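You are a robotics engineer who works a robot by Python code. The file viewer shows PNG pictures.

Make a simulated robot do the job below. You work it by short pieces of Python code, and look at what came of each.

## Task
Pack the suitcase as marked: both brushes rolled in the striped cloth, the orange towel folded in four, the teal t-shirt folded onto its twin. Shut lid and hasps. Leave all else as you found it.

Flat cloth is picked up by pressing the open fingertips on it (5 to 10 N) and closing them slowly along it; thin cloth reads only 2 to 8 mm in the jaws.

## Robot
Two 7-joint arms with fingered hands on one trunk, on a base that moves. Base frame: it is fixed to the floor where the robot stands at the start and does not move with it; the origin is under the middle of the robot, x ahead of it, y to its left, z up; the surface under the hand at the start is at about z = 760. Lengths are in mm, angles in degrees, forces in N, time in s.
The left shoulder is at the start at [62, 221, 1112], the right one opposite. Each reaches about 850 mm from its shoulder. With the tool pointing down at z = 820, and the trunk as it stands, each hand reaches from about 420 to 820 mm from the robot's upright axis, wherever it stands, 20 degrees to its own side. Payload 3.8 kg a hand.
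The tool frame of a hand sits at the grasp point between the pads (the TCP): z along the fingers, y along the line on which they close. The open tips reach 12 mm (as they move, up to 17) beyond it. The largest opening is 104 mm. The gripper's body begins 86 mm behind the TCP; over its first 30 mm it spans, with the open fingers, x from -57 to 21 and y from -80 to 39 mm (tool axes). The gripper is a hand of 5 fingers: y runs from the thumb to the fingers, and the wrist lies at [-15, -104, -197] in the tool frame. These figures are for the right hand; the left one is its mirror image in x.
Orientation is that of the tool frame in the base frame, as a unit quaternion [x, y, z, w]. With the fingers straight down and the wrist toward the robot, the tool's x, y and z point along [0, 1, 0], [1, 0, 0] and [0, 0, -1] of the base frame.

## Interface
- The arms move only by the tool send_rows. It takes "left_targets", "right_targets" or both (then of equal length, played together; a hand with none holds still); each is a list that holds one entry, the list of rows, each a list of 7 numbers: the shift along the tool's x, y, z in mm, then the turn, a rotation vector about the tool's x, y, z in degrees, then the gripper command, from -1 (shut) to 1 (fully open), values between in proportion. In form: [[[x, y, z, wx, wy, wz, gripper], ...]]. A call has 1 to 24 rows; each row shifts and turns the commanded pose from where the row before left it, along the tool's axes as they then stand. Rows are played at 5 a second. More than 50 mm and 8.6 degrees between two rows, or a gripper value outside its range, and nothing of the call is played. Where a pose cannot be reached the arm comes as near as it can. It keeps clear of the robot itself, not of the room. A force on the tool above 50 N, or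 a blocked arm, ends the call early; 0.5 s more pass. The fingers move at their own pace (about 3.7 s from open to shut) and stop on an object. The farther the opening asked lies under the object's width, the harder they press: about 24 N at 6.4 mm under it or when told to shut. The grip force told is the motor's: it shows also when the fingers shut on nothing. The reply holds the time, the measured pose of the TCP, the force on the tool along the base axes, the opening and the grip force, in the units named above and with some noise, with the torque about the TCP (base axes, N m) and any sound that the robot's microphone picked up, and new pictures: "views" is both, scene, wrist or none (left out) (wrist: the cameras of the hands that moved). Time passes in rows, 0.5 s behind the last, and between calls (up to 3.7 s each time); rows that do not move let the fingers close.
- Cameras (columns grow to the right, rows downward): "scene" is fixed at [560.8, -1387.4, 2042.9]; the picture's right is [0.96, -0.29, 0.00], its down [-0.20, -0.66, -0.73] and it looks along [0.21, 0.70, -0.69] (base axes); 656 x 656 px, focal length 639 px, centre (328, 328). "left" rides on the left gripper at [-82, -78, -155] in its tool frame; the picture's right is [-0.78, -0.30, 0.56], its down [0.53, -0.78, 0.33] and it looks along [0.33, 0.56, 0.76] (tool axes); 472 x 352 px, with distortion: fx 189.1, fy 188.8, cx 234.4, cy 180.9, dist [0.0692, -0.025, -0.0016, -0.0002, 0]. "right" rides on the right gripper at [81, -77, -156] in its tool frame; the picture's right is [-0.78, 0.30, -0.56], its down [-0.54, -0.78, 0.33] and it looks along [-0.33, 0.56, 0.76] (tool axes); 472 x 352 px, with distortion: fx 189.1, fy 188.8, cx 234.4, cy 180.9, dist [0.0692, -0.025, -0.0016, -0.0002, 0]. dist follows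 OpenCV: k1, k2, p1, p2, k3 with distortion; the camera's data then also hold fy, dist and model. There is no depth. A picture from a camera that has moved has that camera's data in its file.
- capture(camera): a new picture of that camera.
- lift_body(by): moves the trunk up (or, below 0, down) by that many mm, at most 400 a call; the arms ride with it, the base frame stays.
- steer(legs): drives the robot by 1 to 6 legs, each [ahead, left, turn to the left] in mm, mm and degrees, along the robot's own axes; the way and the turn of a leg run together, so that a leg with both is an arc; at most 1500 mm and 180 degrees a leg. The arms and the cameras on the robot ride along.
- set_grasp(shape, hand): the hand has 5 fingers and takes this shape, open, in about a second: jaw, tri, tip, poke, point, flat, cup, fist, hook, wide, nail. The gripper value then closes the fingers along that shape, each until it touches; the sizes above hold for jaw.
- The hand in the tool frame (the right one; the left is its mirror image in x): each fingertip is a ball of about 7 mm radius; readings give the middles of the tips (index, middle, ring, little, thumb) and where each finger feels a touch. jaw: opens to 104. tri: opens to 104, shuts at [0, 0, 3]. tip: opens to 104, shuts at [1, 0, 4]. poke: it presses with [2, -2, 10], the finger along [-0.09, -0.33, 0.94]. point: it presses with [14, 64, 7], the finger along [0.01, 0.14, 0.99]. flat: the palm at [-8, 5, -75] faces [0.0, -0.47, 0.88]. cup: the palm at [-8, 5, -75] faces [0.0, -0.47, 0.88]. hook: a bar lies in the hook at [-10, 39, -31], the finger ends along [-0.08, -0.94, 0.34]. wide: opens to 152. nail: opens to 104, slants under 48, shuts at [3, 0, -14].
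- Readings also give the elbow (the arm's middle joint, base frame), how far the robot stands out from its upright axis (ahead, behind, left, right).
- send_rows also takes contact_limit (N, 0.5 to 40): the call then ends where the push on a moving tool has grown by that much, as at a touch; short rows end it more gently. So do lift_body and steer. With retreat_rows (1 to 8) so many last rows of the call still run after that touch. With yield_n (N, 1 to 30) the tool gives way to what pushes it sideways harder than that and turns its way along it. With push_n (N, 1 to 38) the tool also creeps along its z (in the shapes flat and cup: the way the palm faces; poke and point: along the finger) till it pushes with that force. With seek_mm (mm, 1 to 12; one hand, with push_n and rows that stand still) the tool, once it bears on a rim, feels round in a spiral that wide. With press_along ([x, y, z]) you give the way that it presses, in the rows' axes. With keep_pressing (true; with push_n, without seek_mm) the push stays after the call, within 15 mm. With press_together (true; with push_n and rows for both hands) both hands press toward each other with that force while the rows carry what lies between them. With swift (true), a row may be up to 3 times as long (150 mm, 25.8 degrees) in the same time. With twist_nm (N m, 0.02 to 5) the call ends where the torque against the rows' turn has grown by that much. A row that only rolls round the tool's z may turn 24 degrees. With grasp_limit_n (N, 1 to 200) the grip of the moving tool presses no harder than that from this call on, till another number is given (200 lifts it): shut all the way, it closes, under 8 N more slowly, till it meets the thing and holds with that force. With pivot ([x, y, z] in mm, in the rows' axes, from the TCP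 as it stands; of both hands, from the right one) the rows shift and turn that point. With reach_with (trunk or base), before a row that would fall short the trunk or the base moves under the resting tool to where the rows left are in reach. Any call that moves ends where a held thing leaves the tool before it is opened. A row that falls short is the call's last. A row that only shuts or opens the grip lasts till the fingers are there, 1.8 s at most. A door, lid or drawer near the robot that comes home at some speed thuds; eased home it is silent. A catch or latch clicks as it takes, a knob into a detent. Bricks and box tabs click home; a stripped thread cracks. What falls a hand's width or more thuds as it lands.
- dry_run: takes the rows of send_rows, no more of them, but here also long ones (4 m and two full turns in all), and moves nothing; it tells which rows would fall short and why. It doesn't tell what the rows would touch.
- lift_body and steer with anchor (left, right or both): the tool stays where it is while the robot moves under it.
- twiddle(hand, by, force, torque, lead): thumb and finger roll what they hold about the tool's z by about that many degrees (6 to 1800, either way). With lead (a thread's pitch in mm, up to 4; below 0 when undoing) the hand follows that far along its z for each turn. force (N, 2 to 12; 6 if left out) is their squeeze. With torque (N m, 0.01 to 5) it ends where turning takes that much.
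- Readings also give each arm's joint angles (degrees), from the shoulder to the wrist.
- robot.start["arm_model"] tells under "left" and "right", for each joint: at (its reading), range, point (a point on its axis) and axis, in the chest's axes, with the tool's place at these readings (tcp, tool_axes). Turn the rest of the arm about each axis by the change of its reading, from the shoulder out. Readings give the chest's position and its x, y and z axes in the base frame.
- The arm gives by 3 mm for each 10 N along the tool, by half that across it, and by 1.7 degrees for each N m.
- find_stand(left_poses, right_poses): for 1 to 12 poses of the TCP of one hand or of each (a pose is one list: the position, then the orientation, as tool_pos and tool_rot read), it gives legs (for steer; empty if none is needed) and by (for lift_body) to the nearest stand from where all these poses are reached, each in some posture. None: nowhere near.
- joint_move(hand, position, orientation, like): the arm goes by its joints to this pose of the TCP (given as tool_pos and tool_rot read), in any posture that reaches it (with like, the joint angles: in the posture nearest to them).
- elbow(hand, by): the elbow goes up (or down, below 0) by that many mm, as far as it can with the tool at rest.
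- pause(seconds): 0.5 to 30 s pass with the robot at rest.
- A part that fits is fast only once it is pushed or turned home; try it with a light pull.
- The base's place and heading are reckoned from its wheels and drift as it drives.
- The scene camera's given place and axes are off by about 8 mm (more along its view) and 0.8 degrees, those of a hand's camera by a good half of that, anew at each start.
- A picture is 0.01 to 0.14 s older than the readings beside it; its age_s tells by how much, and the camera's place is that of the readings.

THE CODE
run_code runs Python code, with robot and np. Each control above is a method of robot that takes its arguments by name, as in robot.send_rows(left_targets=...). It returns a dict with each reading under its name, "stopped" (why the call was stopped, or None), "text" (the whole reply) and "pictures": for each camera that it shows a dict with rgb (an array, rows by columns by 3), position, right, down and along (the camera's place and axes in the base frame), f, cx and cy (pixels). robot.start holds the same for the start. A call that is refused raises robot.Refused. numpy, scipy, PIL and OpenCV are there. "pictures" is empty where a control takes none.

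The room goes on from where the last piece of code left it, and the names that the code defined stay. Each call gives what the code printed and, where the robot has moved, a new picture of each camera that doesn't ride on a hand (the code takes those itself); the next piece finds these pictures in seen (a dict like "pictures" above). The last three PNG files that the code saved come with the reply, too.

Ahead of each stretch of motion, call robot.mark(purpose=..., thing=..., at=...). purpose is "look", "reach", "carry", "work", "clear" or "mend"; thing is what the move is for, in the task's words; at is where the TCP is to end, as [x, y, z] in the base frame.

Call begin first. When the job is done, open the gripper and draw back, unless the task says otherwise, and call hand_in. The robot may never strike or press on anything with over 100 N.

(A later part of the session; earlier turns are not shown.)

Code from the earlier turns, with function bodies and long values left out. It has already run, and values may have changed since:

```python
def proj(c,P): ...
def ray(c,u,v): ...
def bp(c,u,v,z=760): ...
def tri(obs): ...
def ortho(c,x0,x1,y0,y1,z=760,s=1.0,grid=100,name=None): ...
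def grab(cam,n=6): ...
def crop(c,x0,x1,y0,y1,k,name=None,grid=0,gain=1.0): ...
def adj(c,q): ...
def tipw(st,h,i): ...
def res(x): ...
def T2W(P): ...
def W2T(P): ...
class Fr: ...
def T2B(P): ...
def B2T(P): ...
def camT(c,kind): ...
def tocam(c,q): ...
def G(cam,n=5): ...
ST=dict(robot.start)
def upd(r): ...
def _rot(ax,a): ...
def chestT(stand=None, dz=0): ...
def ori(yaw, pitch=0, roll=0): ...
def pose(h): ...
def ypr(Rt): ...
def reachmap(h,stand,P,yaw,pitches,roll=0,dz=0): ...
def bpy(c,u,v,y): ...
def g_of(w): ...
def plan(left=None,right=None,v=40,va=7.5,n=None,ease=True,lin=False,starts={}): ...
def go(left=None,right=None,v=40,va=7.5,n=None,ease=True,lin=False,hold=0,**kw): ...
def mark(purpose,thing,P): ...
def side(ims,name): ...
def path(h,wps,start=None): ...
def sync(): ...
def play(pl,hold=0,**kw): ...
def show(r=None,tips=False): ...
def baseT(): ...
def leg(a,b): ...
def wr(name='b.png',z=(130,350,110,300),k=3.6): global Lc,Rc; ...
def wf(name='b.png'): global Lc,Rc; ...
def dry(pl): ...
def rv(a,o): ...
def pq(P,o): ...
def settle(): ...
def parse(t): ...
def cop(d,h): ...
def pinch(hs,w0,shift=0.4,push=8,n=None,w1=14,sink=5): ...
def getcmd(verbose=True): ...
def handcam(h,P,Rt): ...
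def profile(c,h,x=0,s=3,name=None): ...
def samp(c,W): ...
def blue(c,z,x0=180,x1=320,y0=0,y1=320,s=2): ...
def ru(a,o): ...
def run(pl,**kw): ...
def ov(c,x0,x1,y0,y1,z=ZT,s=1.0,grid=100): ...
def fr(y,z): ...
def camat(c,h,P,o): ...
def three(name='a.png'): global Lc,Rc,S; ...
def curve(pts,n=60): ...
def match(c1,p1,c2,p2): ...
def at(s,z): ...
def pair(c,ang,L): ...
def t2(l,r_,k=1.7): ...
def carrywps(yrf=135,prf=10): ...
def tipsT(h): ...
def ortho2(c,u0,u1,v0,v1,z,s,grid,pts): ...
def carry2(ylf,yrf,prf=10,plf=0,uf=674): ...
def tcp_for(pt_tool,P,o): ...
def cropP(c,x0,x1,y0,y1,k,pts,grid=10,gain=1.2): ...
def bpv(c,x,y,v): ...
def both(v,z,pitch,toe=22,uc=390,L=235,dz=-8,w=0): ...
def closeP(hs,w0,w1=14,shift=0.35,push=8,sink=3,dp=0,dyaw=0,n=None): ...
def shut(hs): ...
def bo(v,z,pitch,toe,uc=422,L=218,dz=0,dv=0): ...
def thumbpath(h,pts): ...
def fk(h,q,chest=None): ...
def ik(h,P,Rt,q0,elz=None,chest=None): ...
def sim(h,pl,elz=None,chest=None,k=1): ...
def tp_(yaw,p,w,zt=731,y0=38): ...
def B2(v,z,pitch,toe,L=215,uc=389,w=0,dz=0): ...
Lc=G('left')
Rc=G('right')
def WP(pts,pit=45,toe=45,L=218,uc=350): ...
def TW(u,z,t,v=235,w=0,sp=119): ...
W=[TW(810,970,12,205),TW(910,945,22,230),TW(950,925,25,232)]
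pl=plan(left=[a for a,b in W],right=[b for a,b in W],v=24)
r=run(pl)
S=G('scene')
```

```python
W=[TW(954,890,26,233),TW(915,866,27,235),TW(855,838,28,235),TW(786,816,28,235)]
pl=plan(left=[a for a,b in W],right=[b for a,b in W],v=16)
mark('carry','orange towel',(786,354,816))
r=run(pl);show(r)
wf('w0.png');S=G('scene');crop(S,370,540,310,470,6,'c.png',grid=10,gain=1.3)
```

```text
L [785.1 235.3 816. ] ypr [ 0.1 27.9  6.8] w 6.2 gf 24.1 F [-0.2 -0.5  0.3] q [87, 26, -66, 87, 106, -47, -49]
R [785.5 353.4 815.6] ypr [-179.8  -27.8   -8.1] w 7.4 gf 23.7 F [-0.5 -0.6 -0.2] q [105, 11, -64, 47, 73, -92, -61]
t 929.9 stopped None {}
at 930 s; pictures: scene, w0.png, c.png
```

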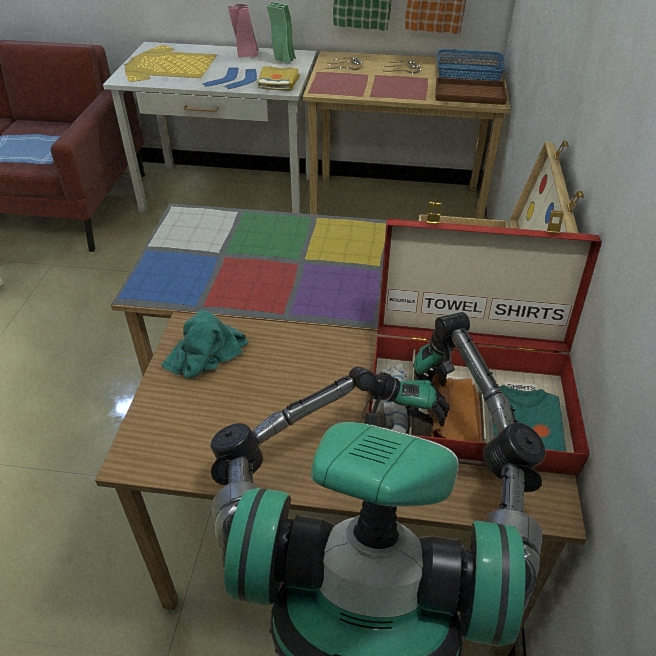

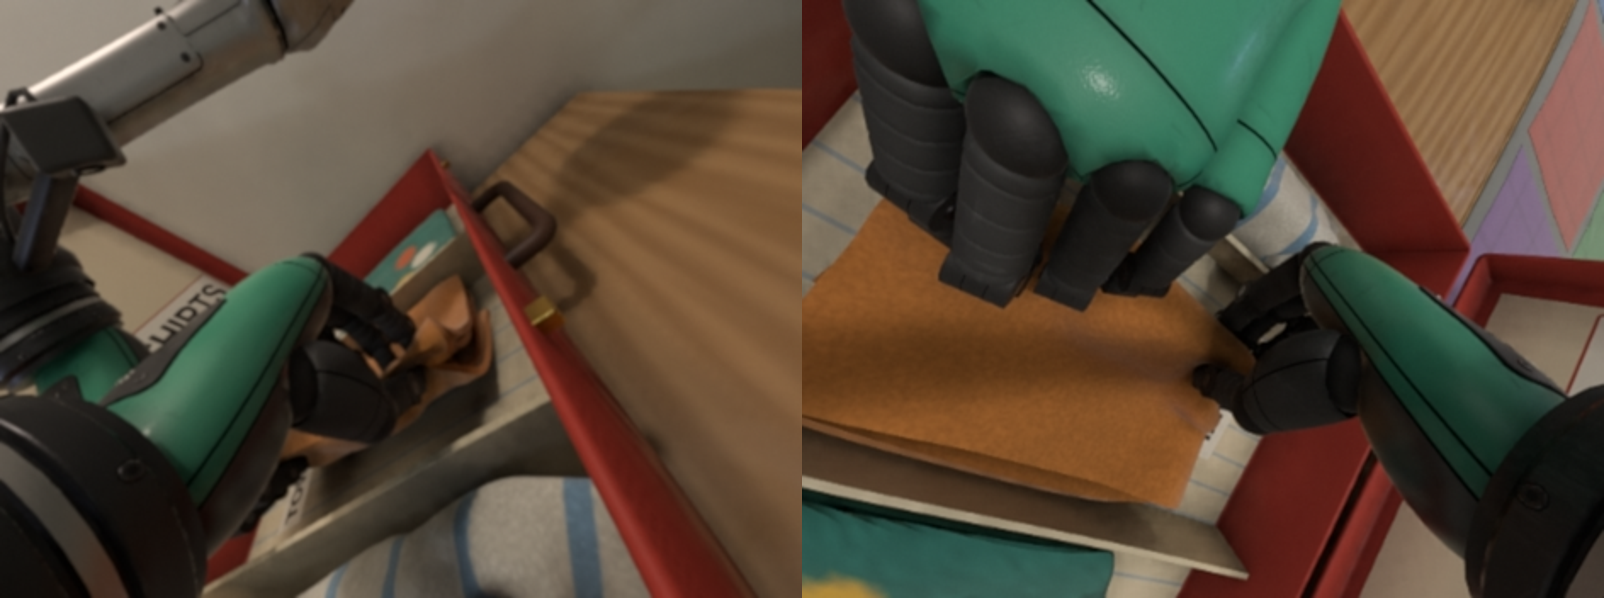

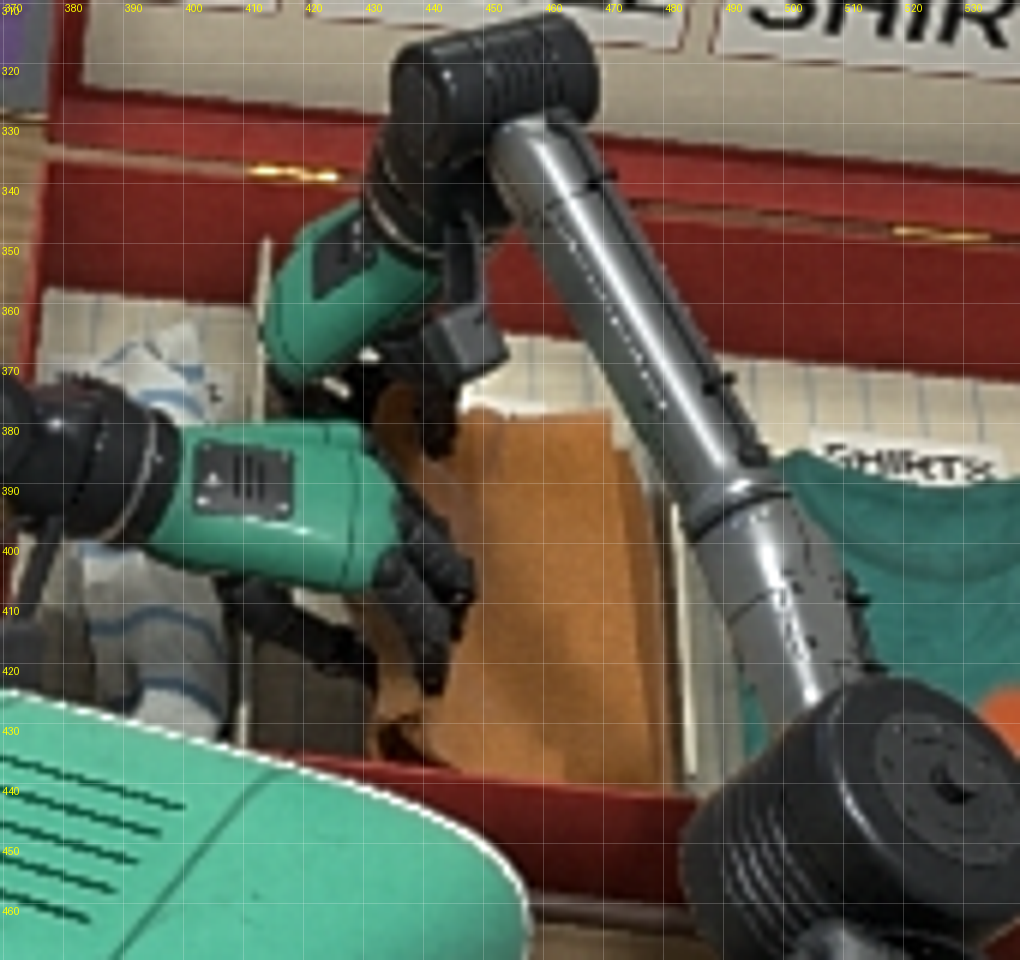

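```python
side([crop(Lc,160,320,140,300,6,grid=10,gain=1.8),ortho(Rc,700,940,160,440,z=780,s=3.4,grid=20)],'a.png')
```

```text
at 930 s; pictures: a.png
```

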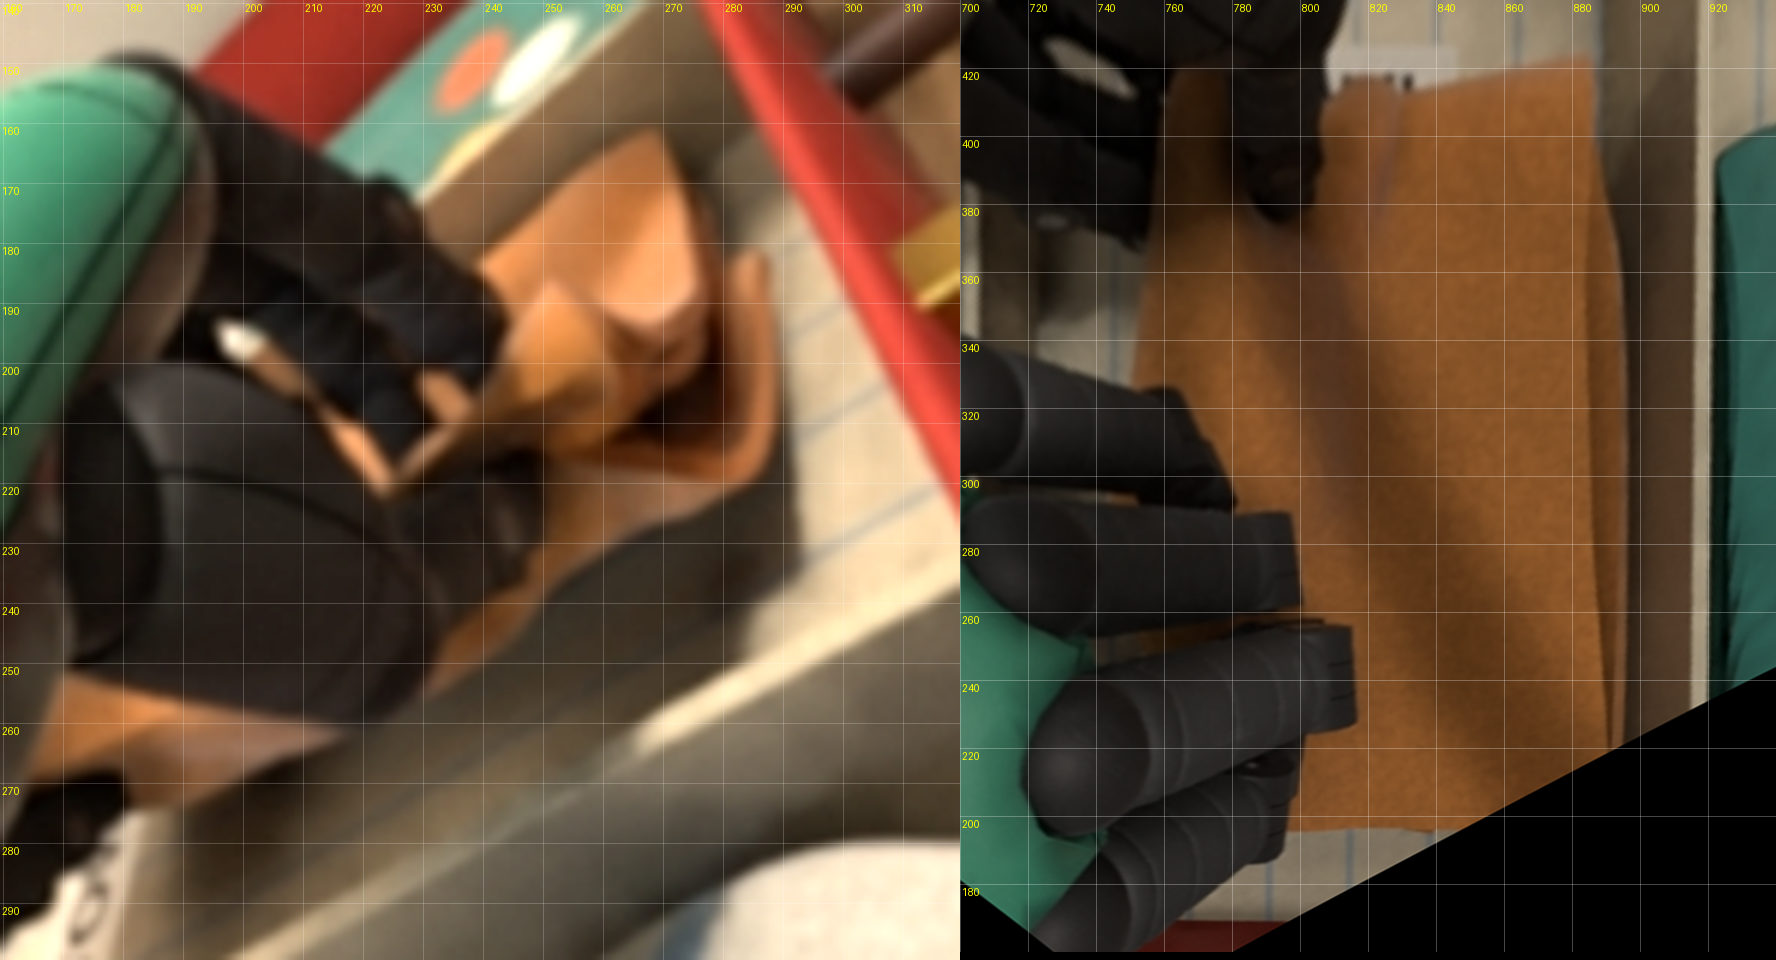

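```python
print(Lc['position'])
for z in(769,775):
    print(z,'bottom corner',bp(Lc,285,181,z),'bend',bp(Lc,285,217,z),bp(Lc,250,234,z),bp(Lc,216,262,z),bp(Lc,186,275,z))
for z in(778,785,792): print(z,'top corner',bp(Lc,268,160,z),bp(Lc,276,185,z),bp(Lc,277,175,z))
crop(Lc,240,310,150,240,11,'a.png',grid=10,gain=2.0)
```

```text
[645.4 142.9 908.7]
769 bottom corner [856.1 191.3 769. ] bend [800.1 207.1 769. ] [809.1 258.4 769. ] [801.7 320.5 769. ] [815. 390. 769.]
775 bottom corner [847.  189.3 775. ] bend [793.5 204.3 775. ] [802.  253.4 775. ] [795.  312.9 775. ] [807.8 379.4 775. ]
778 top corner [919.4 200.4 778. ] [847.5 201.  778. ] [865.5 195.1 778. ]
785 top corner [904.7 197.3 785. ] [836.6 197.9 785. ] [853.7 192.3 785. ]
792 top corner [890.1 194.3 792. ] [825.8 194.8 792. ] [841.9 189.5 792. ]
at 930 s; pictures: a.png
```

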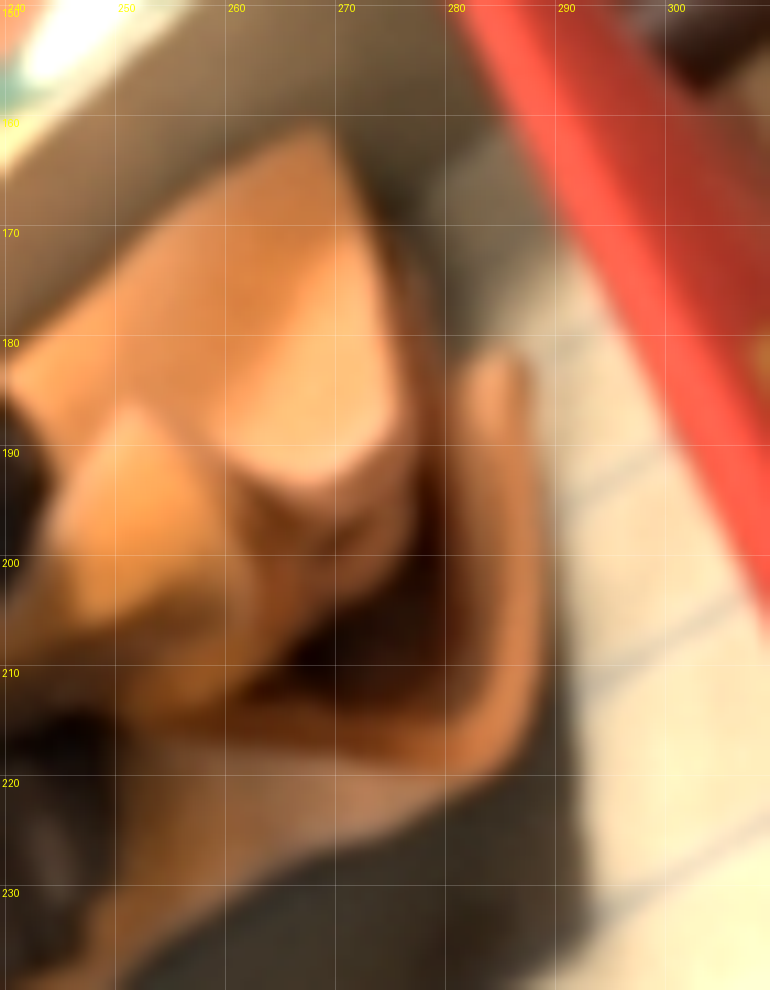

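```python
r=run(plan(left=[((768,237,811),(0,21,7),0)],right=[((781,354,813),(180,-23,-8),0)],n=4),contact_limit=4);show(r)
wf('w0.png')
side([crop(Lc,200,320,140,260,8,grid=10,gain=1.8),ortho(Rc,700,940,160,440,z=780,s=3.4,grid=20)],'a.png')
```

```text
L [768.  237.7 811.8] ypr [-0.  21.1  6.8] w 5.9 gf 23.8 F [-0.1 -0.2  0. ] q [92, 27, -69, 87, 104, -50, -44]
R [780.5 354.3 812.2] ypr [-179.9  -22.9   -7.7] w 7.4 gf 24.1 F [-0.6 -0.9  0. ] q [104, 12, -62, 47, 76, -91, -62]
t 931.4 stopped None {}
at 931 s; pictures: scene, w0.png, a.png
```

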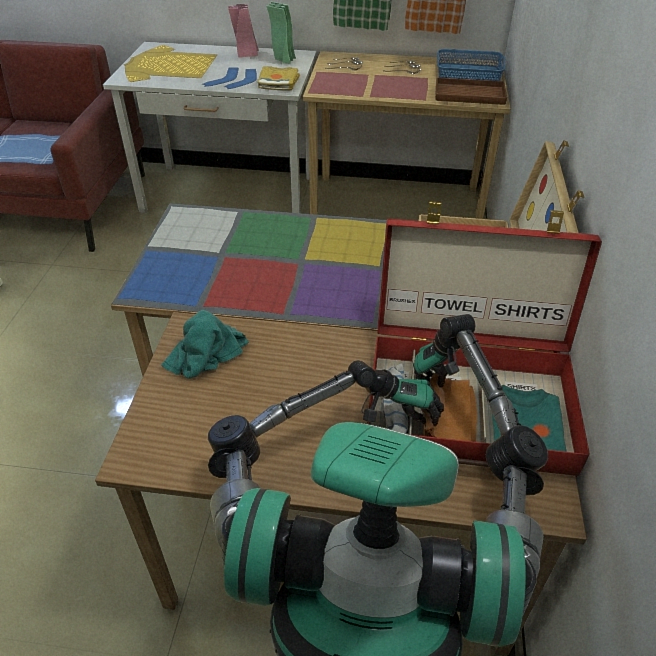

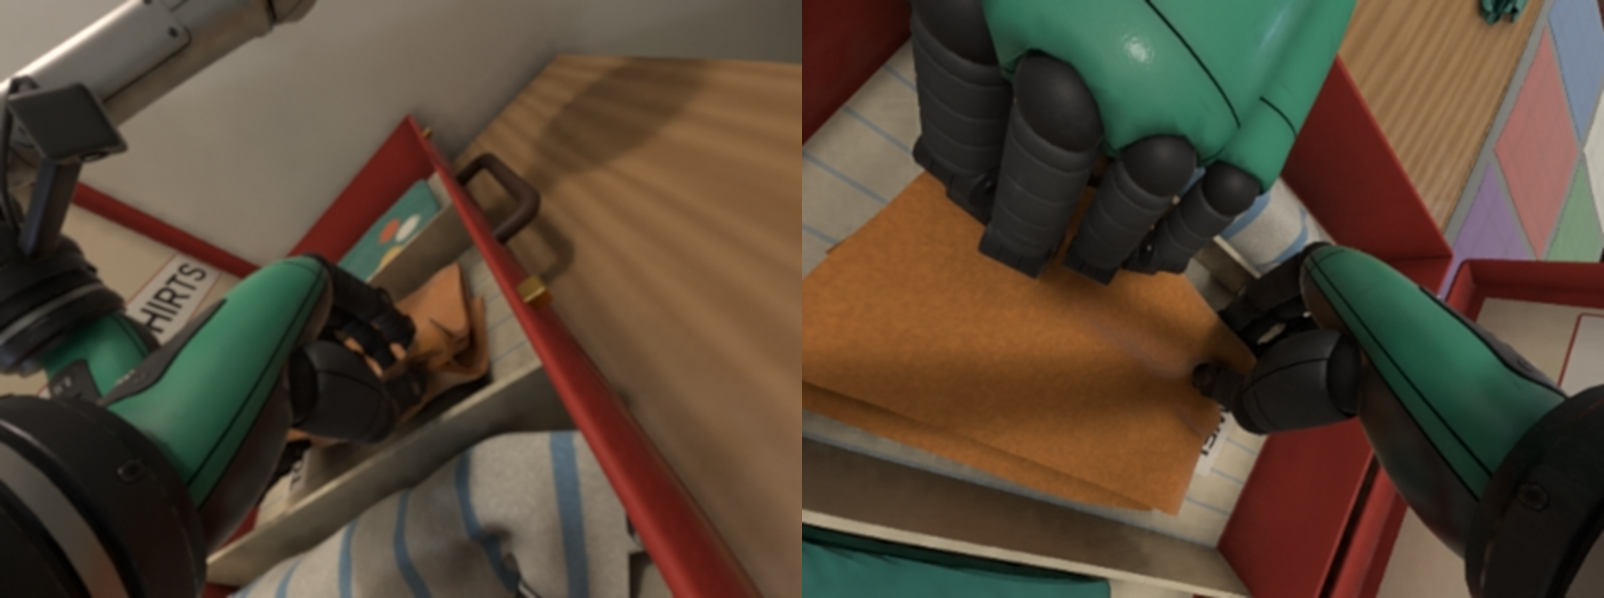

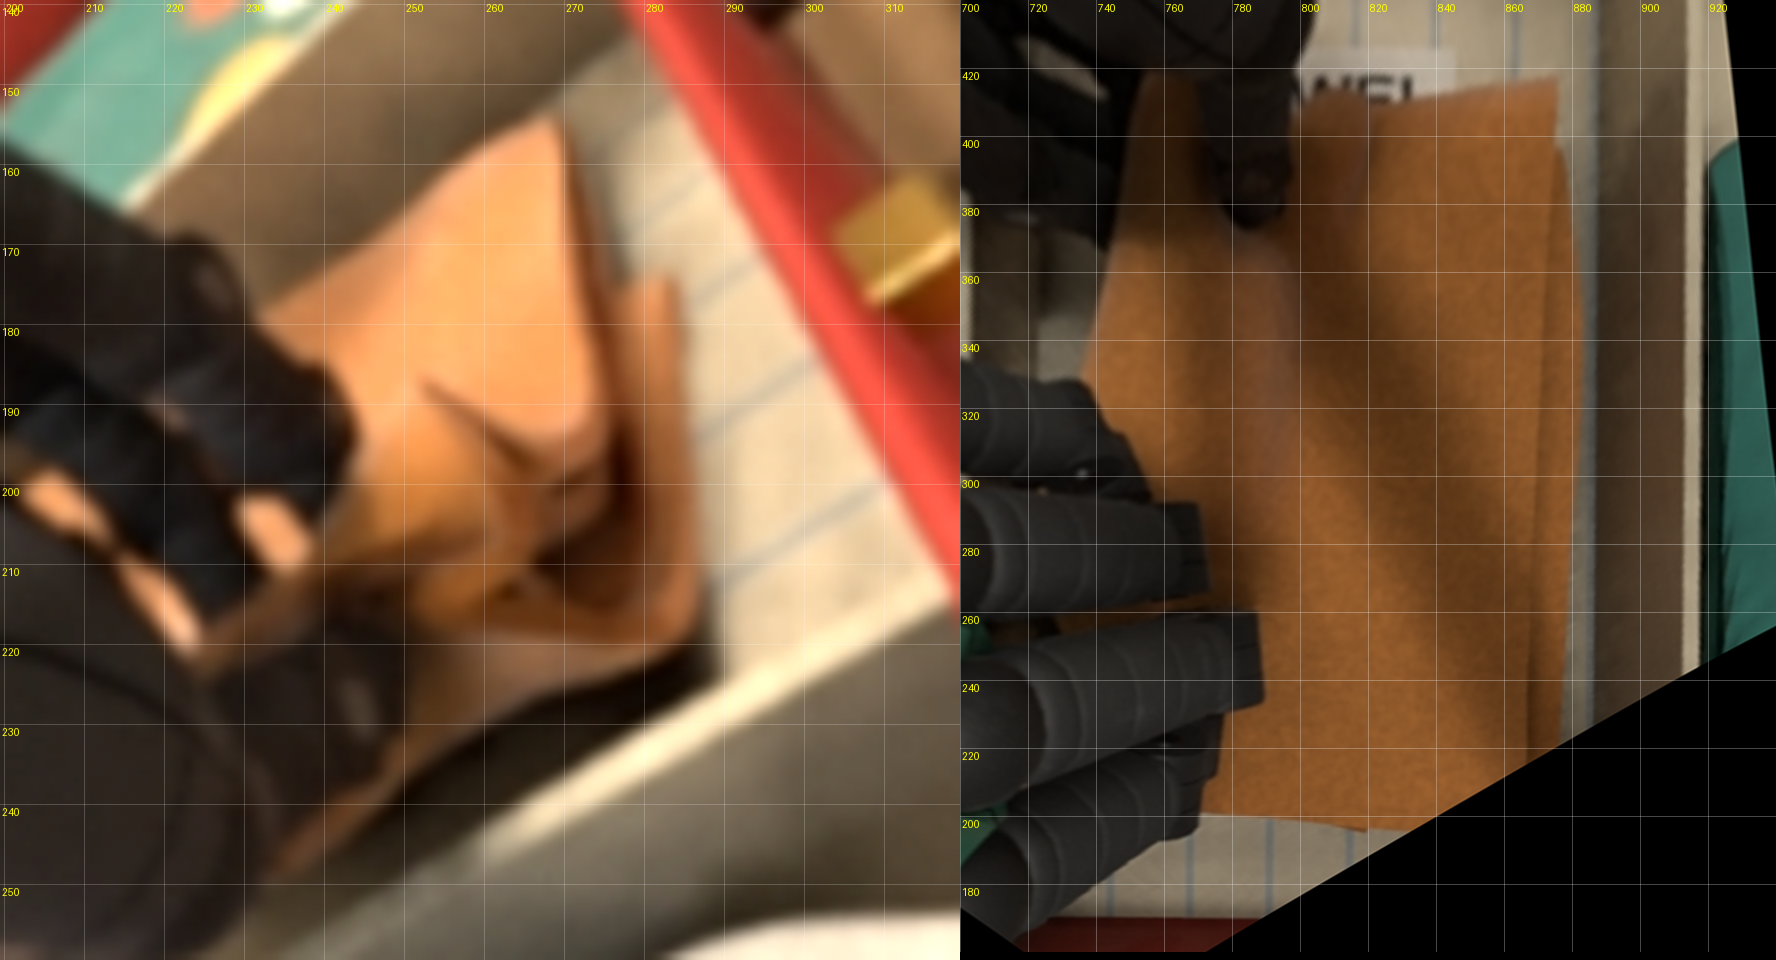

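```python
for z in(769,773):
    print(z,'bottom corner',bp(Lc,282.5,174,z),'bend',bp(Lc,285,219,z))
for z in(778,785,792): print(z,'top corner',bp(Lc,267.5,154.5,z))
print('layer at', bp(Rc,(828-802)/1.7,252/1.7,772),bp(Rc,(828-802)/1.7,252/1.7,780))
print('floor line', bp(Lc,277,154,766),bp(Lc,281,158,766))
```

```text
769 bottom corner [833.2 190.1 769. ] bend [771.  208.2 769. ]
773 bottom corner [828.2 188.8 773. ] bend [767.6 206.5 773. ]
778 top corner [878.8 194.9 778. ]
785 top corner [867.1 192.4 785. ]
792 top corner [855.5 189.8 792. ]
layer at [820.  193.8 772. ] [819.  196.1 780. ]
floor line [882.3 185.7 766. ] [867.7 183.2 766. ]
at 931 s; pictures: none, as the robot has not moved
```

```python
W=[TW(790,875,12,235),TW(755,935,-8,235),TW(674,932,-24,235)]
pl=plan(left=[a for a,b in W],right=[b for a,b in W],v=20)
W2=W+[TW(680,912,-25),TW(725,882,-26),TW(775,840,-26),TW(805,806,-22),TW(836,799,-18),TW(845,805,-15)]
print(dry(plan(left=[a for a,b in W2],right=[b for a,b in W2],v=30)))
mark('mend','orange towel',(674,354,932))
r=run(pl);show(r);print(B2T(ST['right_elbow']))
wf('w0.png');S=G('scene');crop(S,340,510,290,450,6,'c.png',grid=10,gain=1.3)
```

```text
every row is in reach
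L [673.4 234.9 932.2] ypr [  0.1 -23.8   7.2] w 4.7 gf 24.5 F [0.1 0.  0. ] q [124, 17, -80, 75, 99, -92, -28]
R [673.8 353.7 932. ] ypr [180.   23.9  -7.9] w 5.9 gf 23.9 F [-0.6 -0.9 -1.2] q [102, 8, -39, 40, 99, -85, -70]
t 934.3 stopped None {}
[912.7  44.  965.9]
at 935 s; pictures: scene, w0.png, c.png
```

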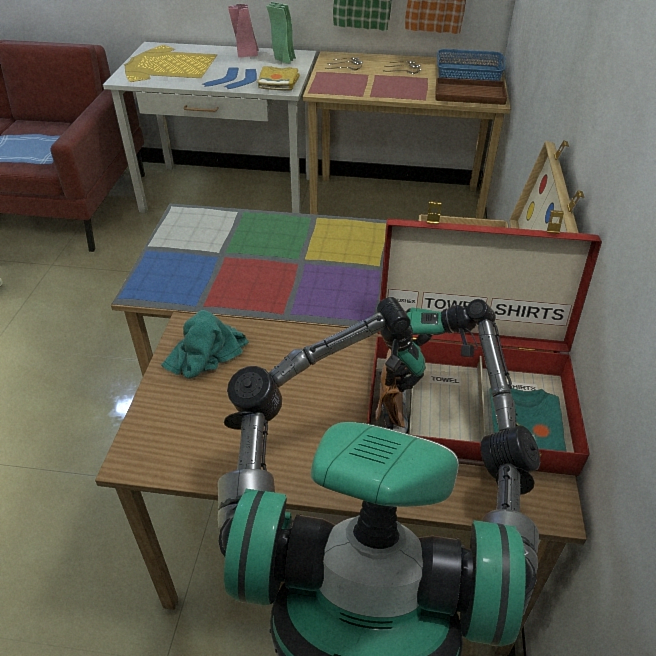

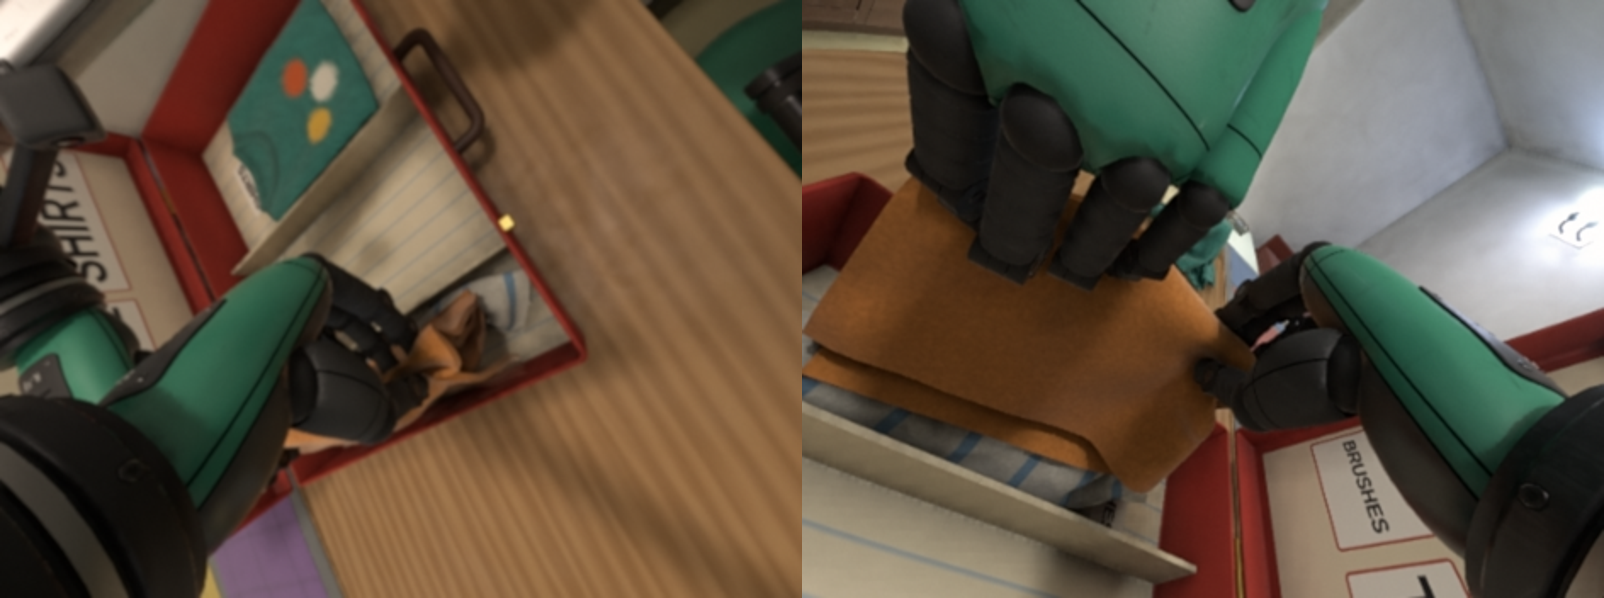

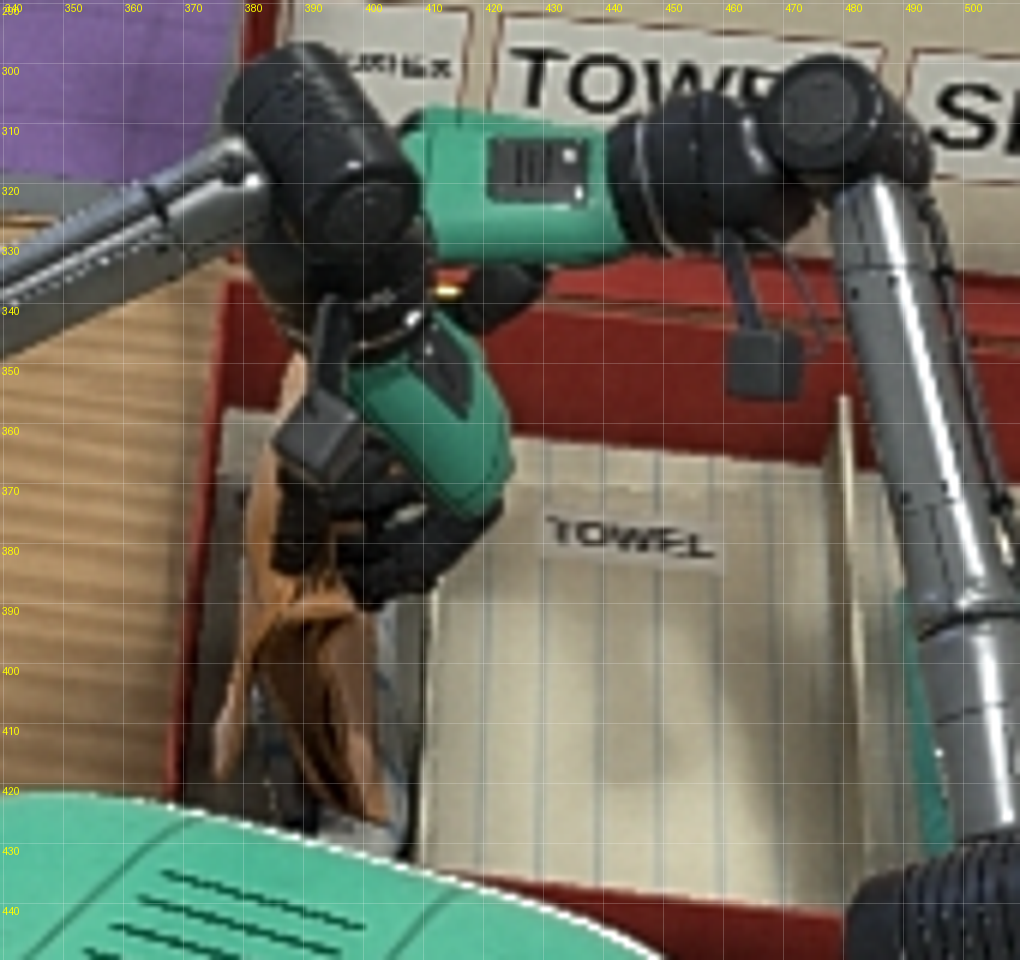

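```python
W=[TW(680,903,-25),TW(720,876,-26),TW(768,838,-27),TW(800,806,-24),TW(836,800,-18)]
pl=plan(left=[a for a,b in W],right=[b for a,b in W],v=16)
mark('carry','orange towel',(836,354,800))
r=run(pl);show(r)
wf('w0.png');S=G('scene')
side([crop(Lc,170,350,150,330,5,grid=10,gain=1.6),crop(S,370,520,310,460,6,grid=10,gain=1.3)],'c.png')
```

```text
L [835.5 234.9 800.5] ypr [ -0.3 -18.2   7.1] w 3.4 gf 24.0 F [-1.7  0.   1. ] q [113, -8, -86, 55, 92, -74, -27]
R [835.2 353.7 799.6] ypr [179.8  17.9  -8. ] w 5.9 gf 24.4 F [-1.6 -0.6 -0.8] q [92, 22, -38, 39, 99, -90, -87]
t 938.8 stopped None {}
at 939 s; pictures: scene, w0.png, c.png
```

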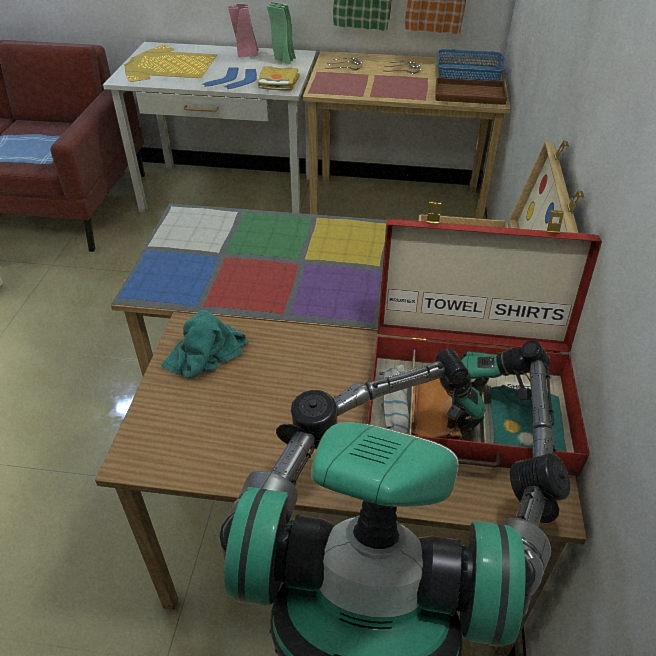

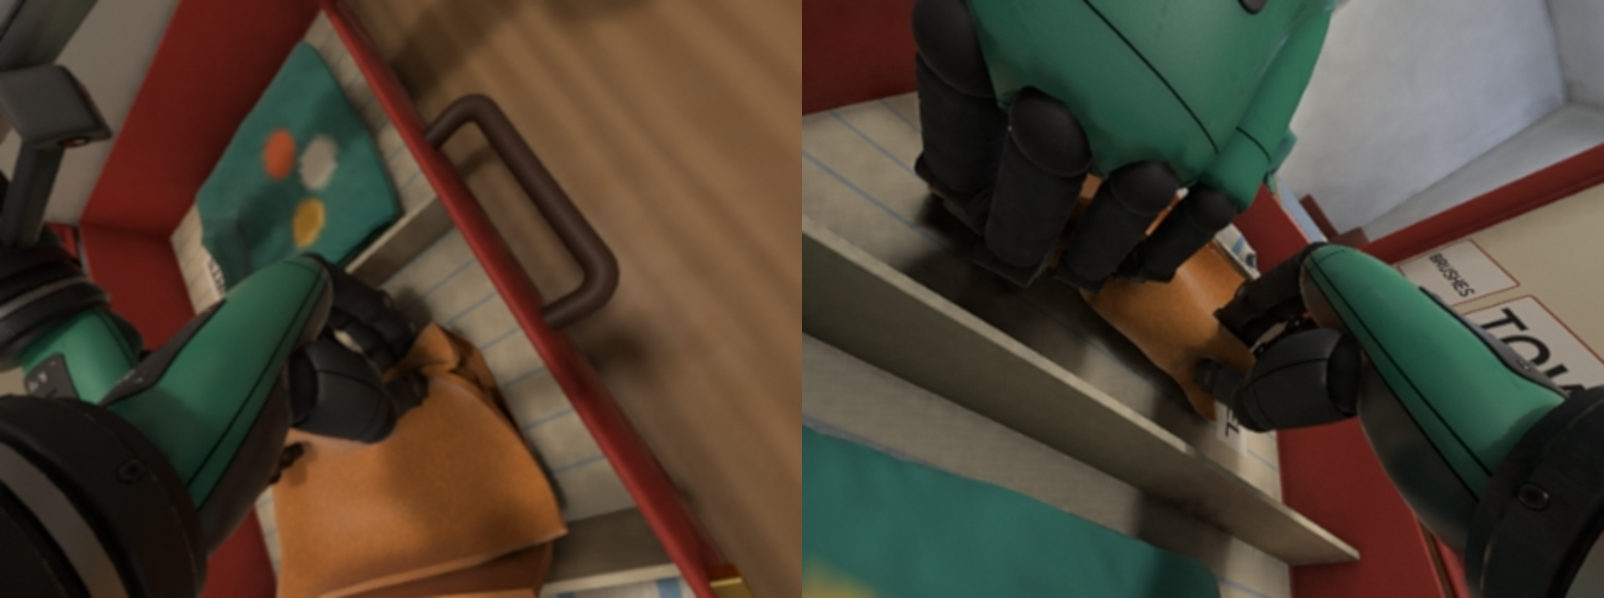

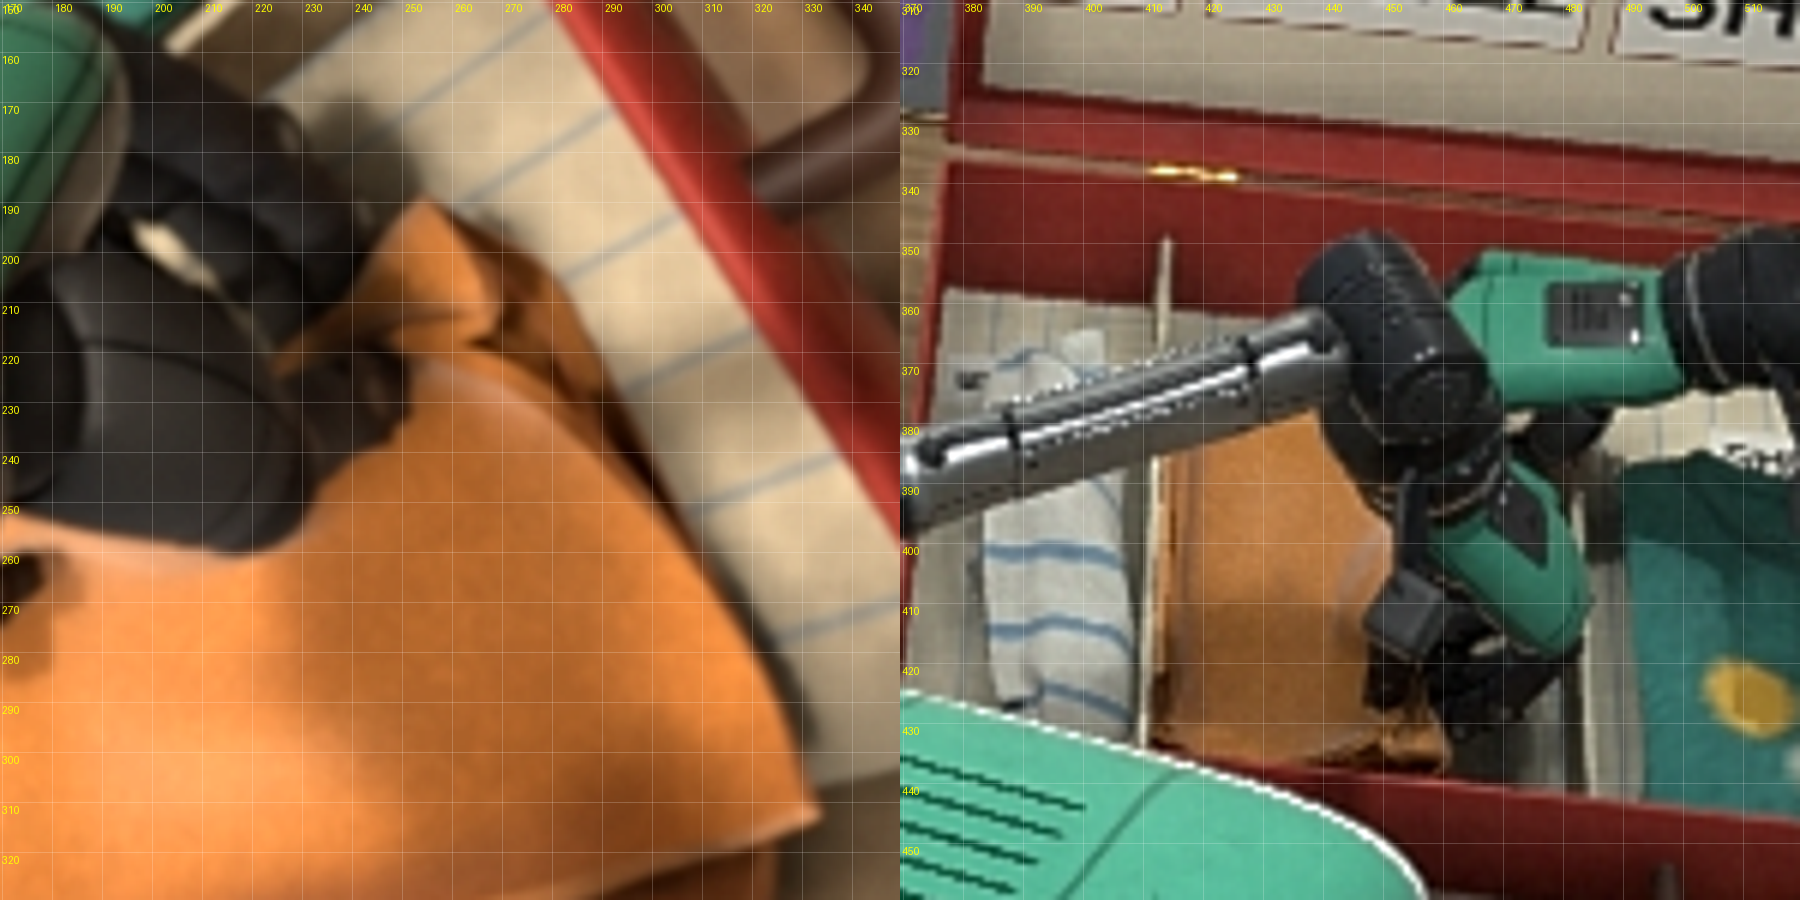

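```python
W=[TW(859,803,-11)]
r=run(plan(left=[a for a,b in W],right=[b for a,b in W],n=4),contact_limit=4);show(r)
wf('w0.png');S=G('scene')
side([ortho(Lc,700,920,160,440,z=782,s=3.2,grid=20),crop(S,370,520,310,460,6,grid=10,gain=1.3)],'c.png')
```

```text
L [858.1 235.  803.8] ypr [ -0.2 -11.4   6.9] w 3.4 gf 23.9 F [-1.4 -0.3  0.6] q [111, -7, -84, 55, 92, -70, -28]
R [858.  354.2 802.8] ypr [180.   11.   -7.8] w 5.6 gf 24.4 F [-1.1 -1.  -0.5] q [94, 24, -41, 40, 95, -92, -85]
t 940.2 stopped None {}
at 940 s; pictures: scene, w0.png, c.png
```

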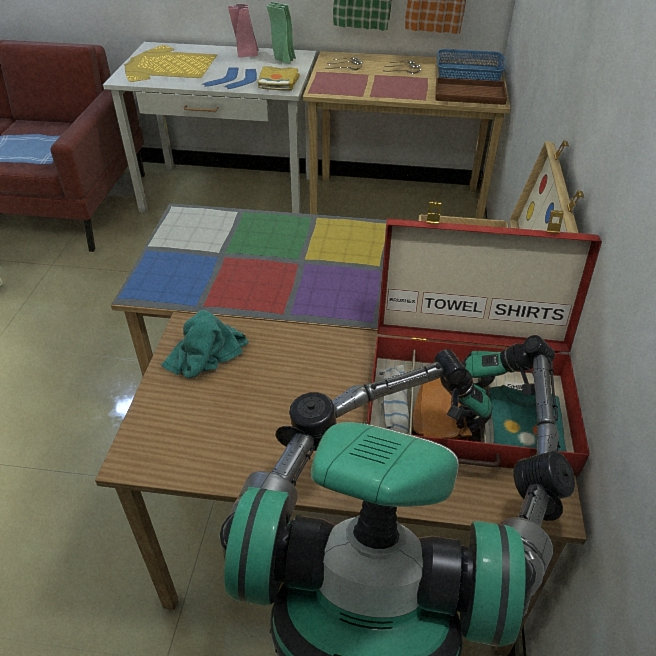

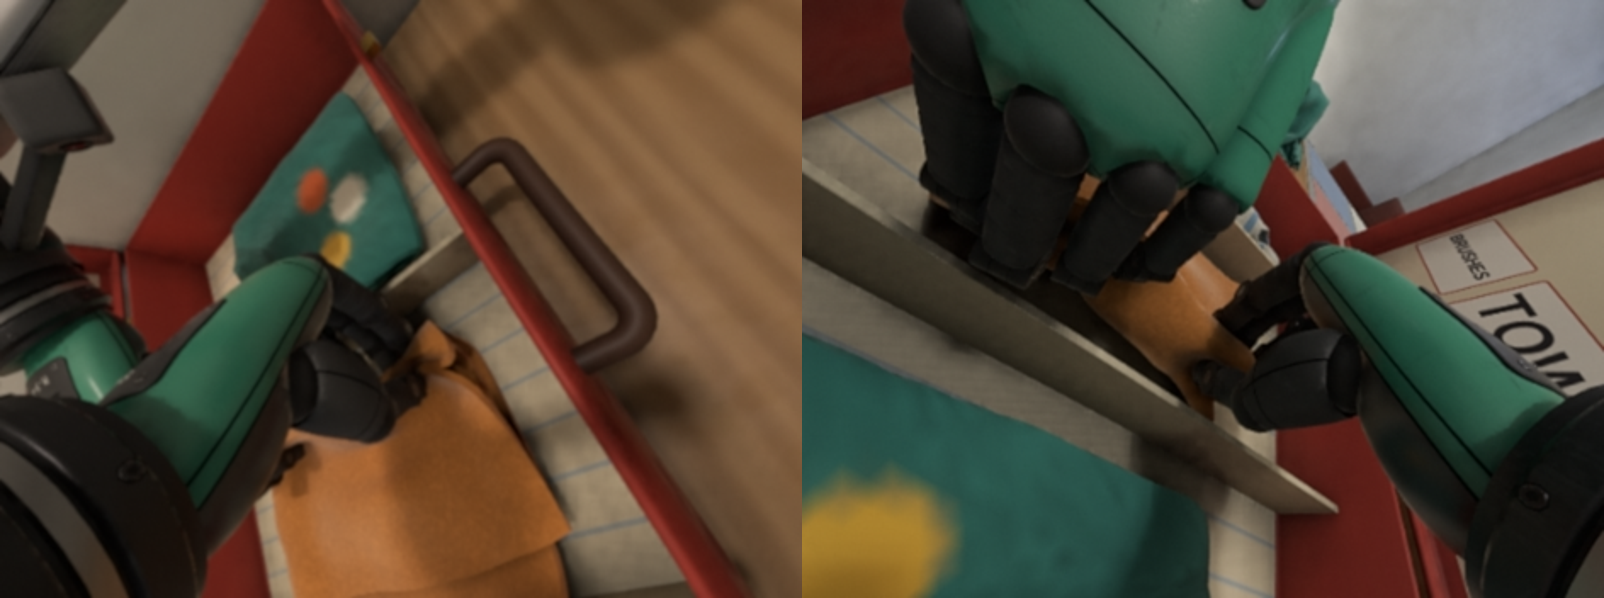

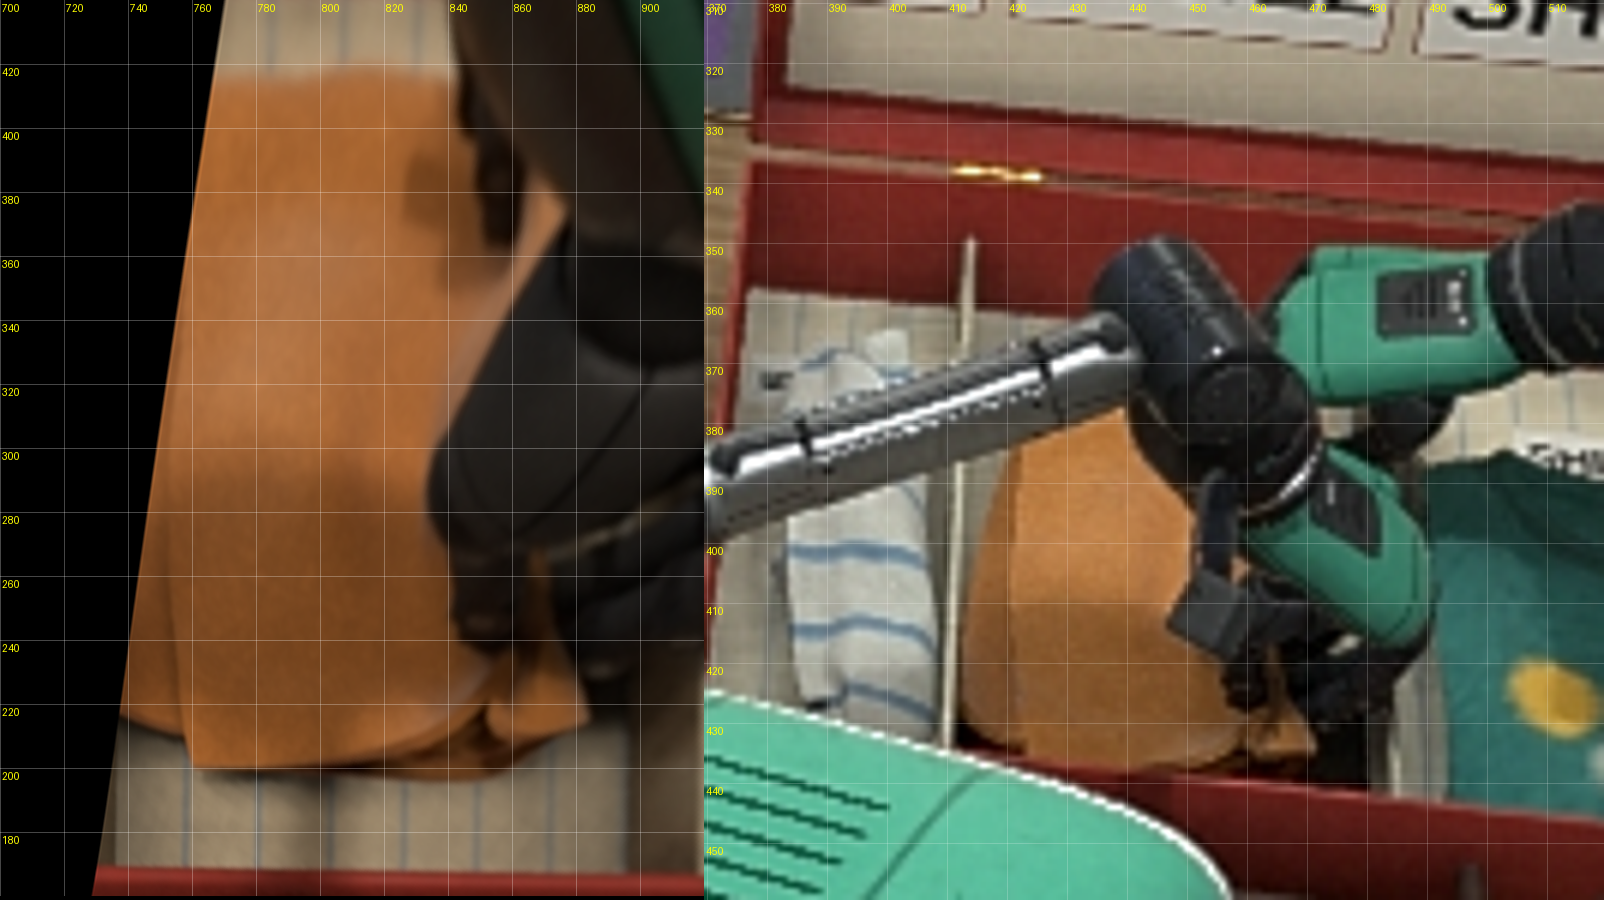

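```python
mark('clear','orange towel',(860,354,900))
W=[TW(861,806,-11,w=14),TW(871,818,-11,w=22)]
r=run(plan(left=[a for a,b in W],right=[b for a,b in W],n=6,ease=False))
WL=[((868,233,850),(0,-8,7),30),((800,200,930),(25,8,5),40)]
WR=[((872,354,850),(180,8,-8),30),((900,320,930),(150,10,-5),40)]
r=run(plan(left=WL,right=WR,v=28));show(r);print(B2T(ST['right_elbow']))
wf('w0.png');S=G('scene')
side([ortho(Lc,700,920,160,440,z=782,s=2.7,grid=20),ortho(Rc,700,920,160,440,z=782,s=2.7,grid=20),crop(S,390,510,330,456,5.8,grid=10,gain=1.3)],'c.png')
```

```text
!! off by right [-11.3   3.1  -1. ]
L [800.5 200.8 929.8] ypr [25.1  8.   4.7] w 39.4 gf 0.0 F [-0.5 -0.8  0.1] q [123, 20, -83, 94, 86, -58, 16]
R [888.7 323.1 929. ] ypr [150.4   9.7  -5.1] w 38.1 gf 0.1 F [-0.2 -0.7 -0.9] q [93, 42, -39, 74, 91, -84, -40]
t 944.7 stopped None {'the right forearm leant on something, up to 44 N': '', 'hardest press of base, trunk or arm so far': '44 N'}
[1066.2  -28.2  939. ]
at 945 s; hardest press of base, trunk or arm so far: 44 N; pictures: scene, w0.png, c.png
```

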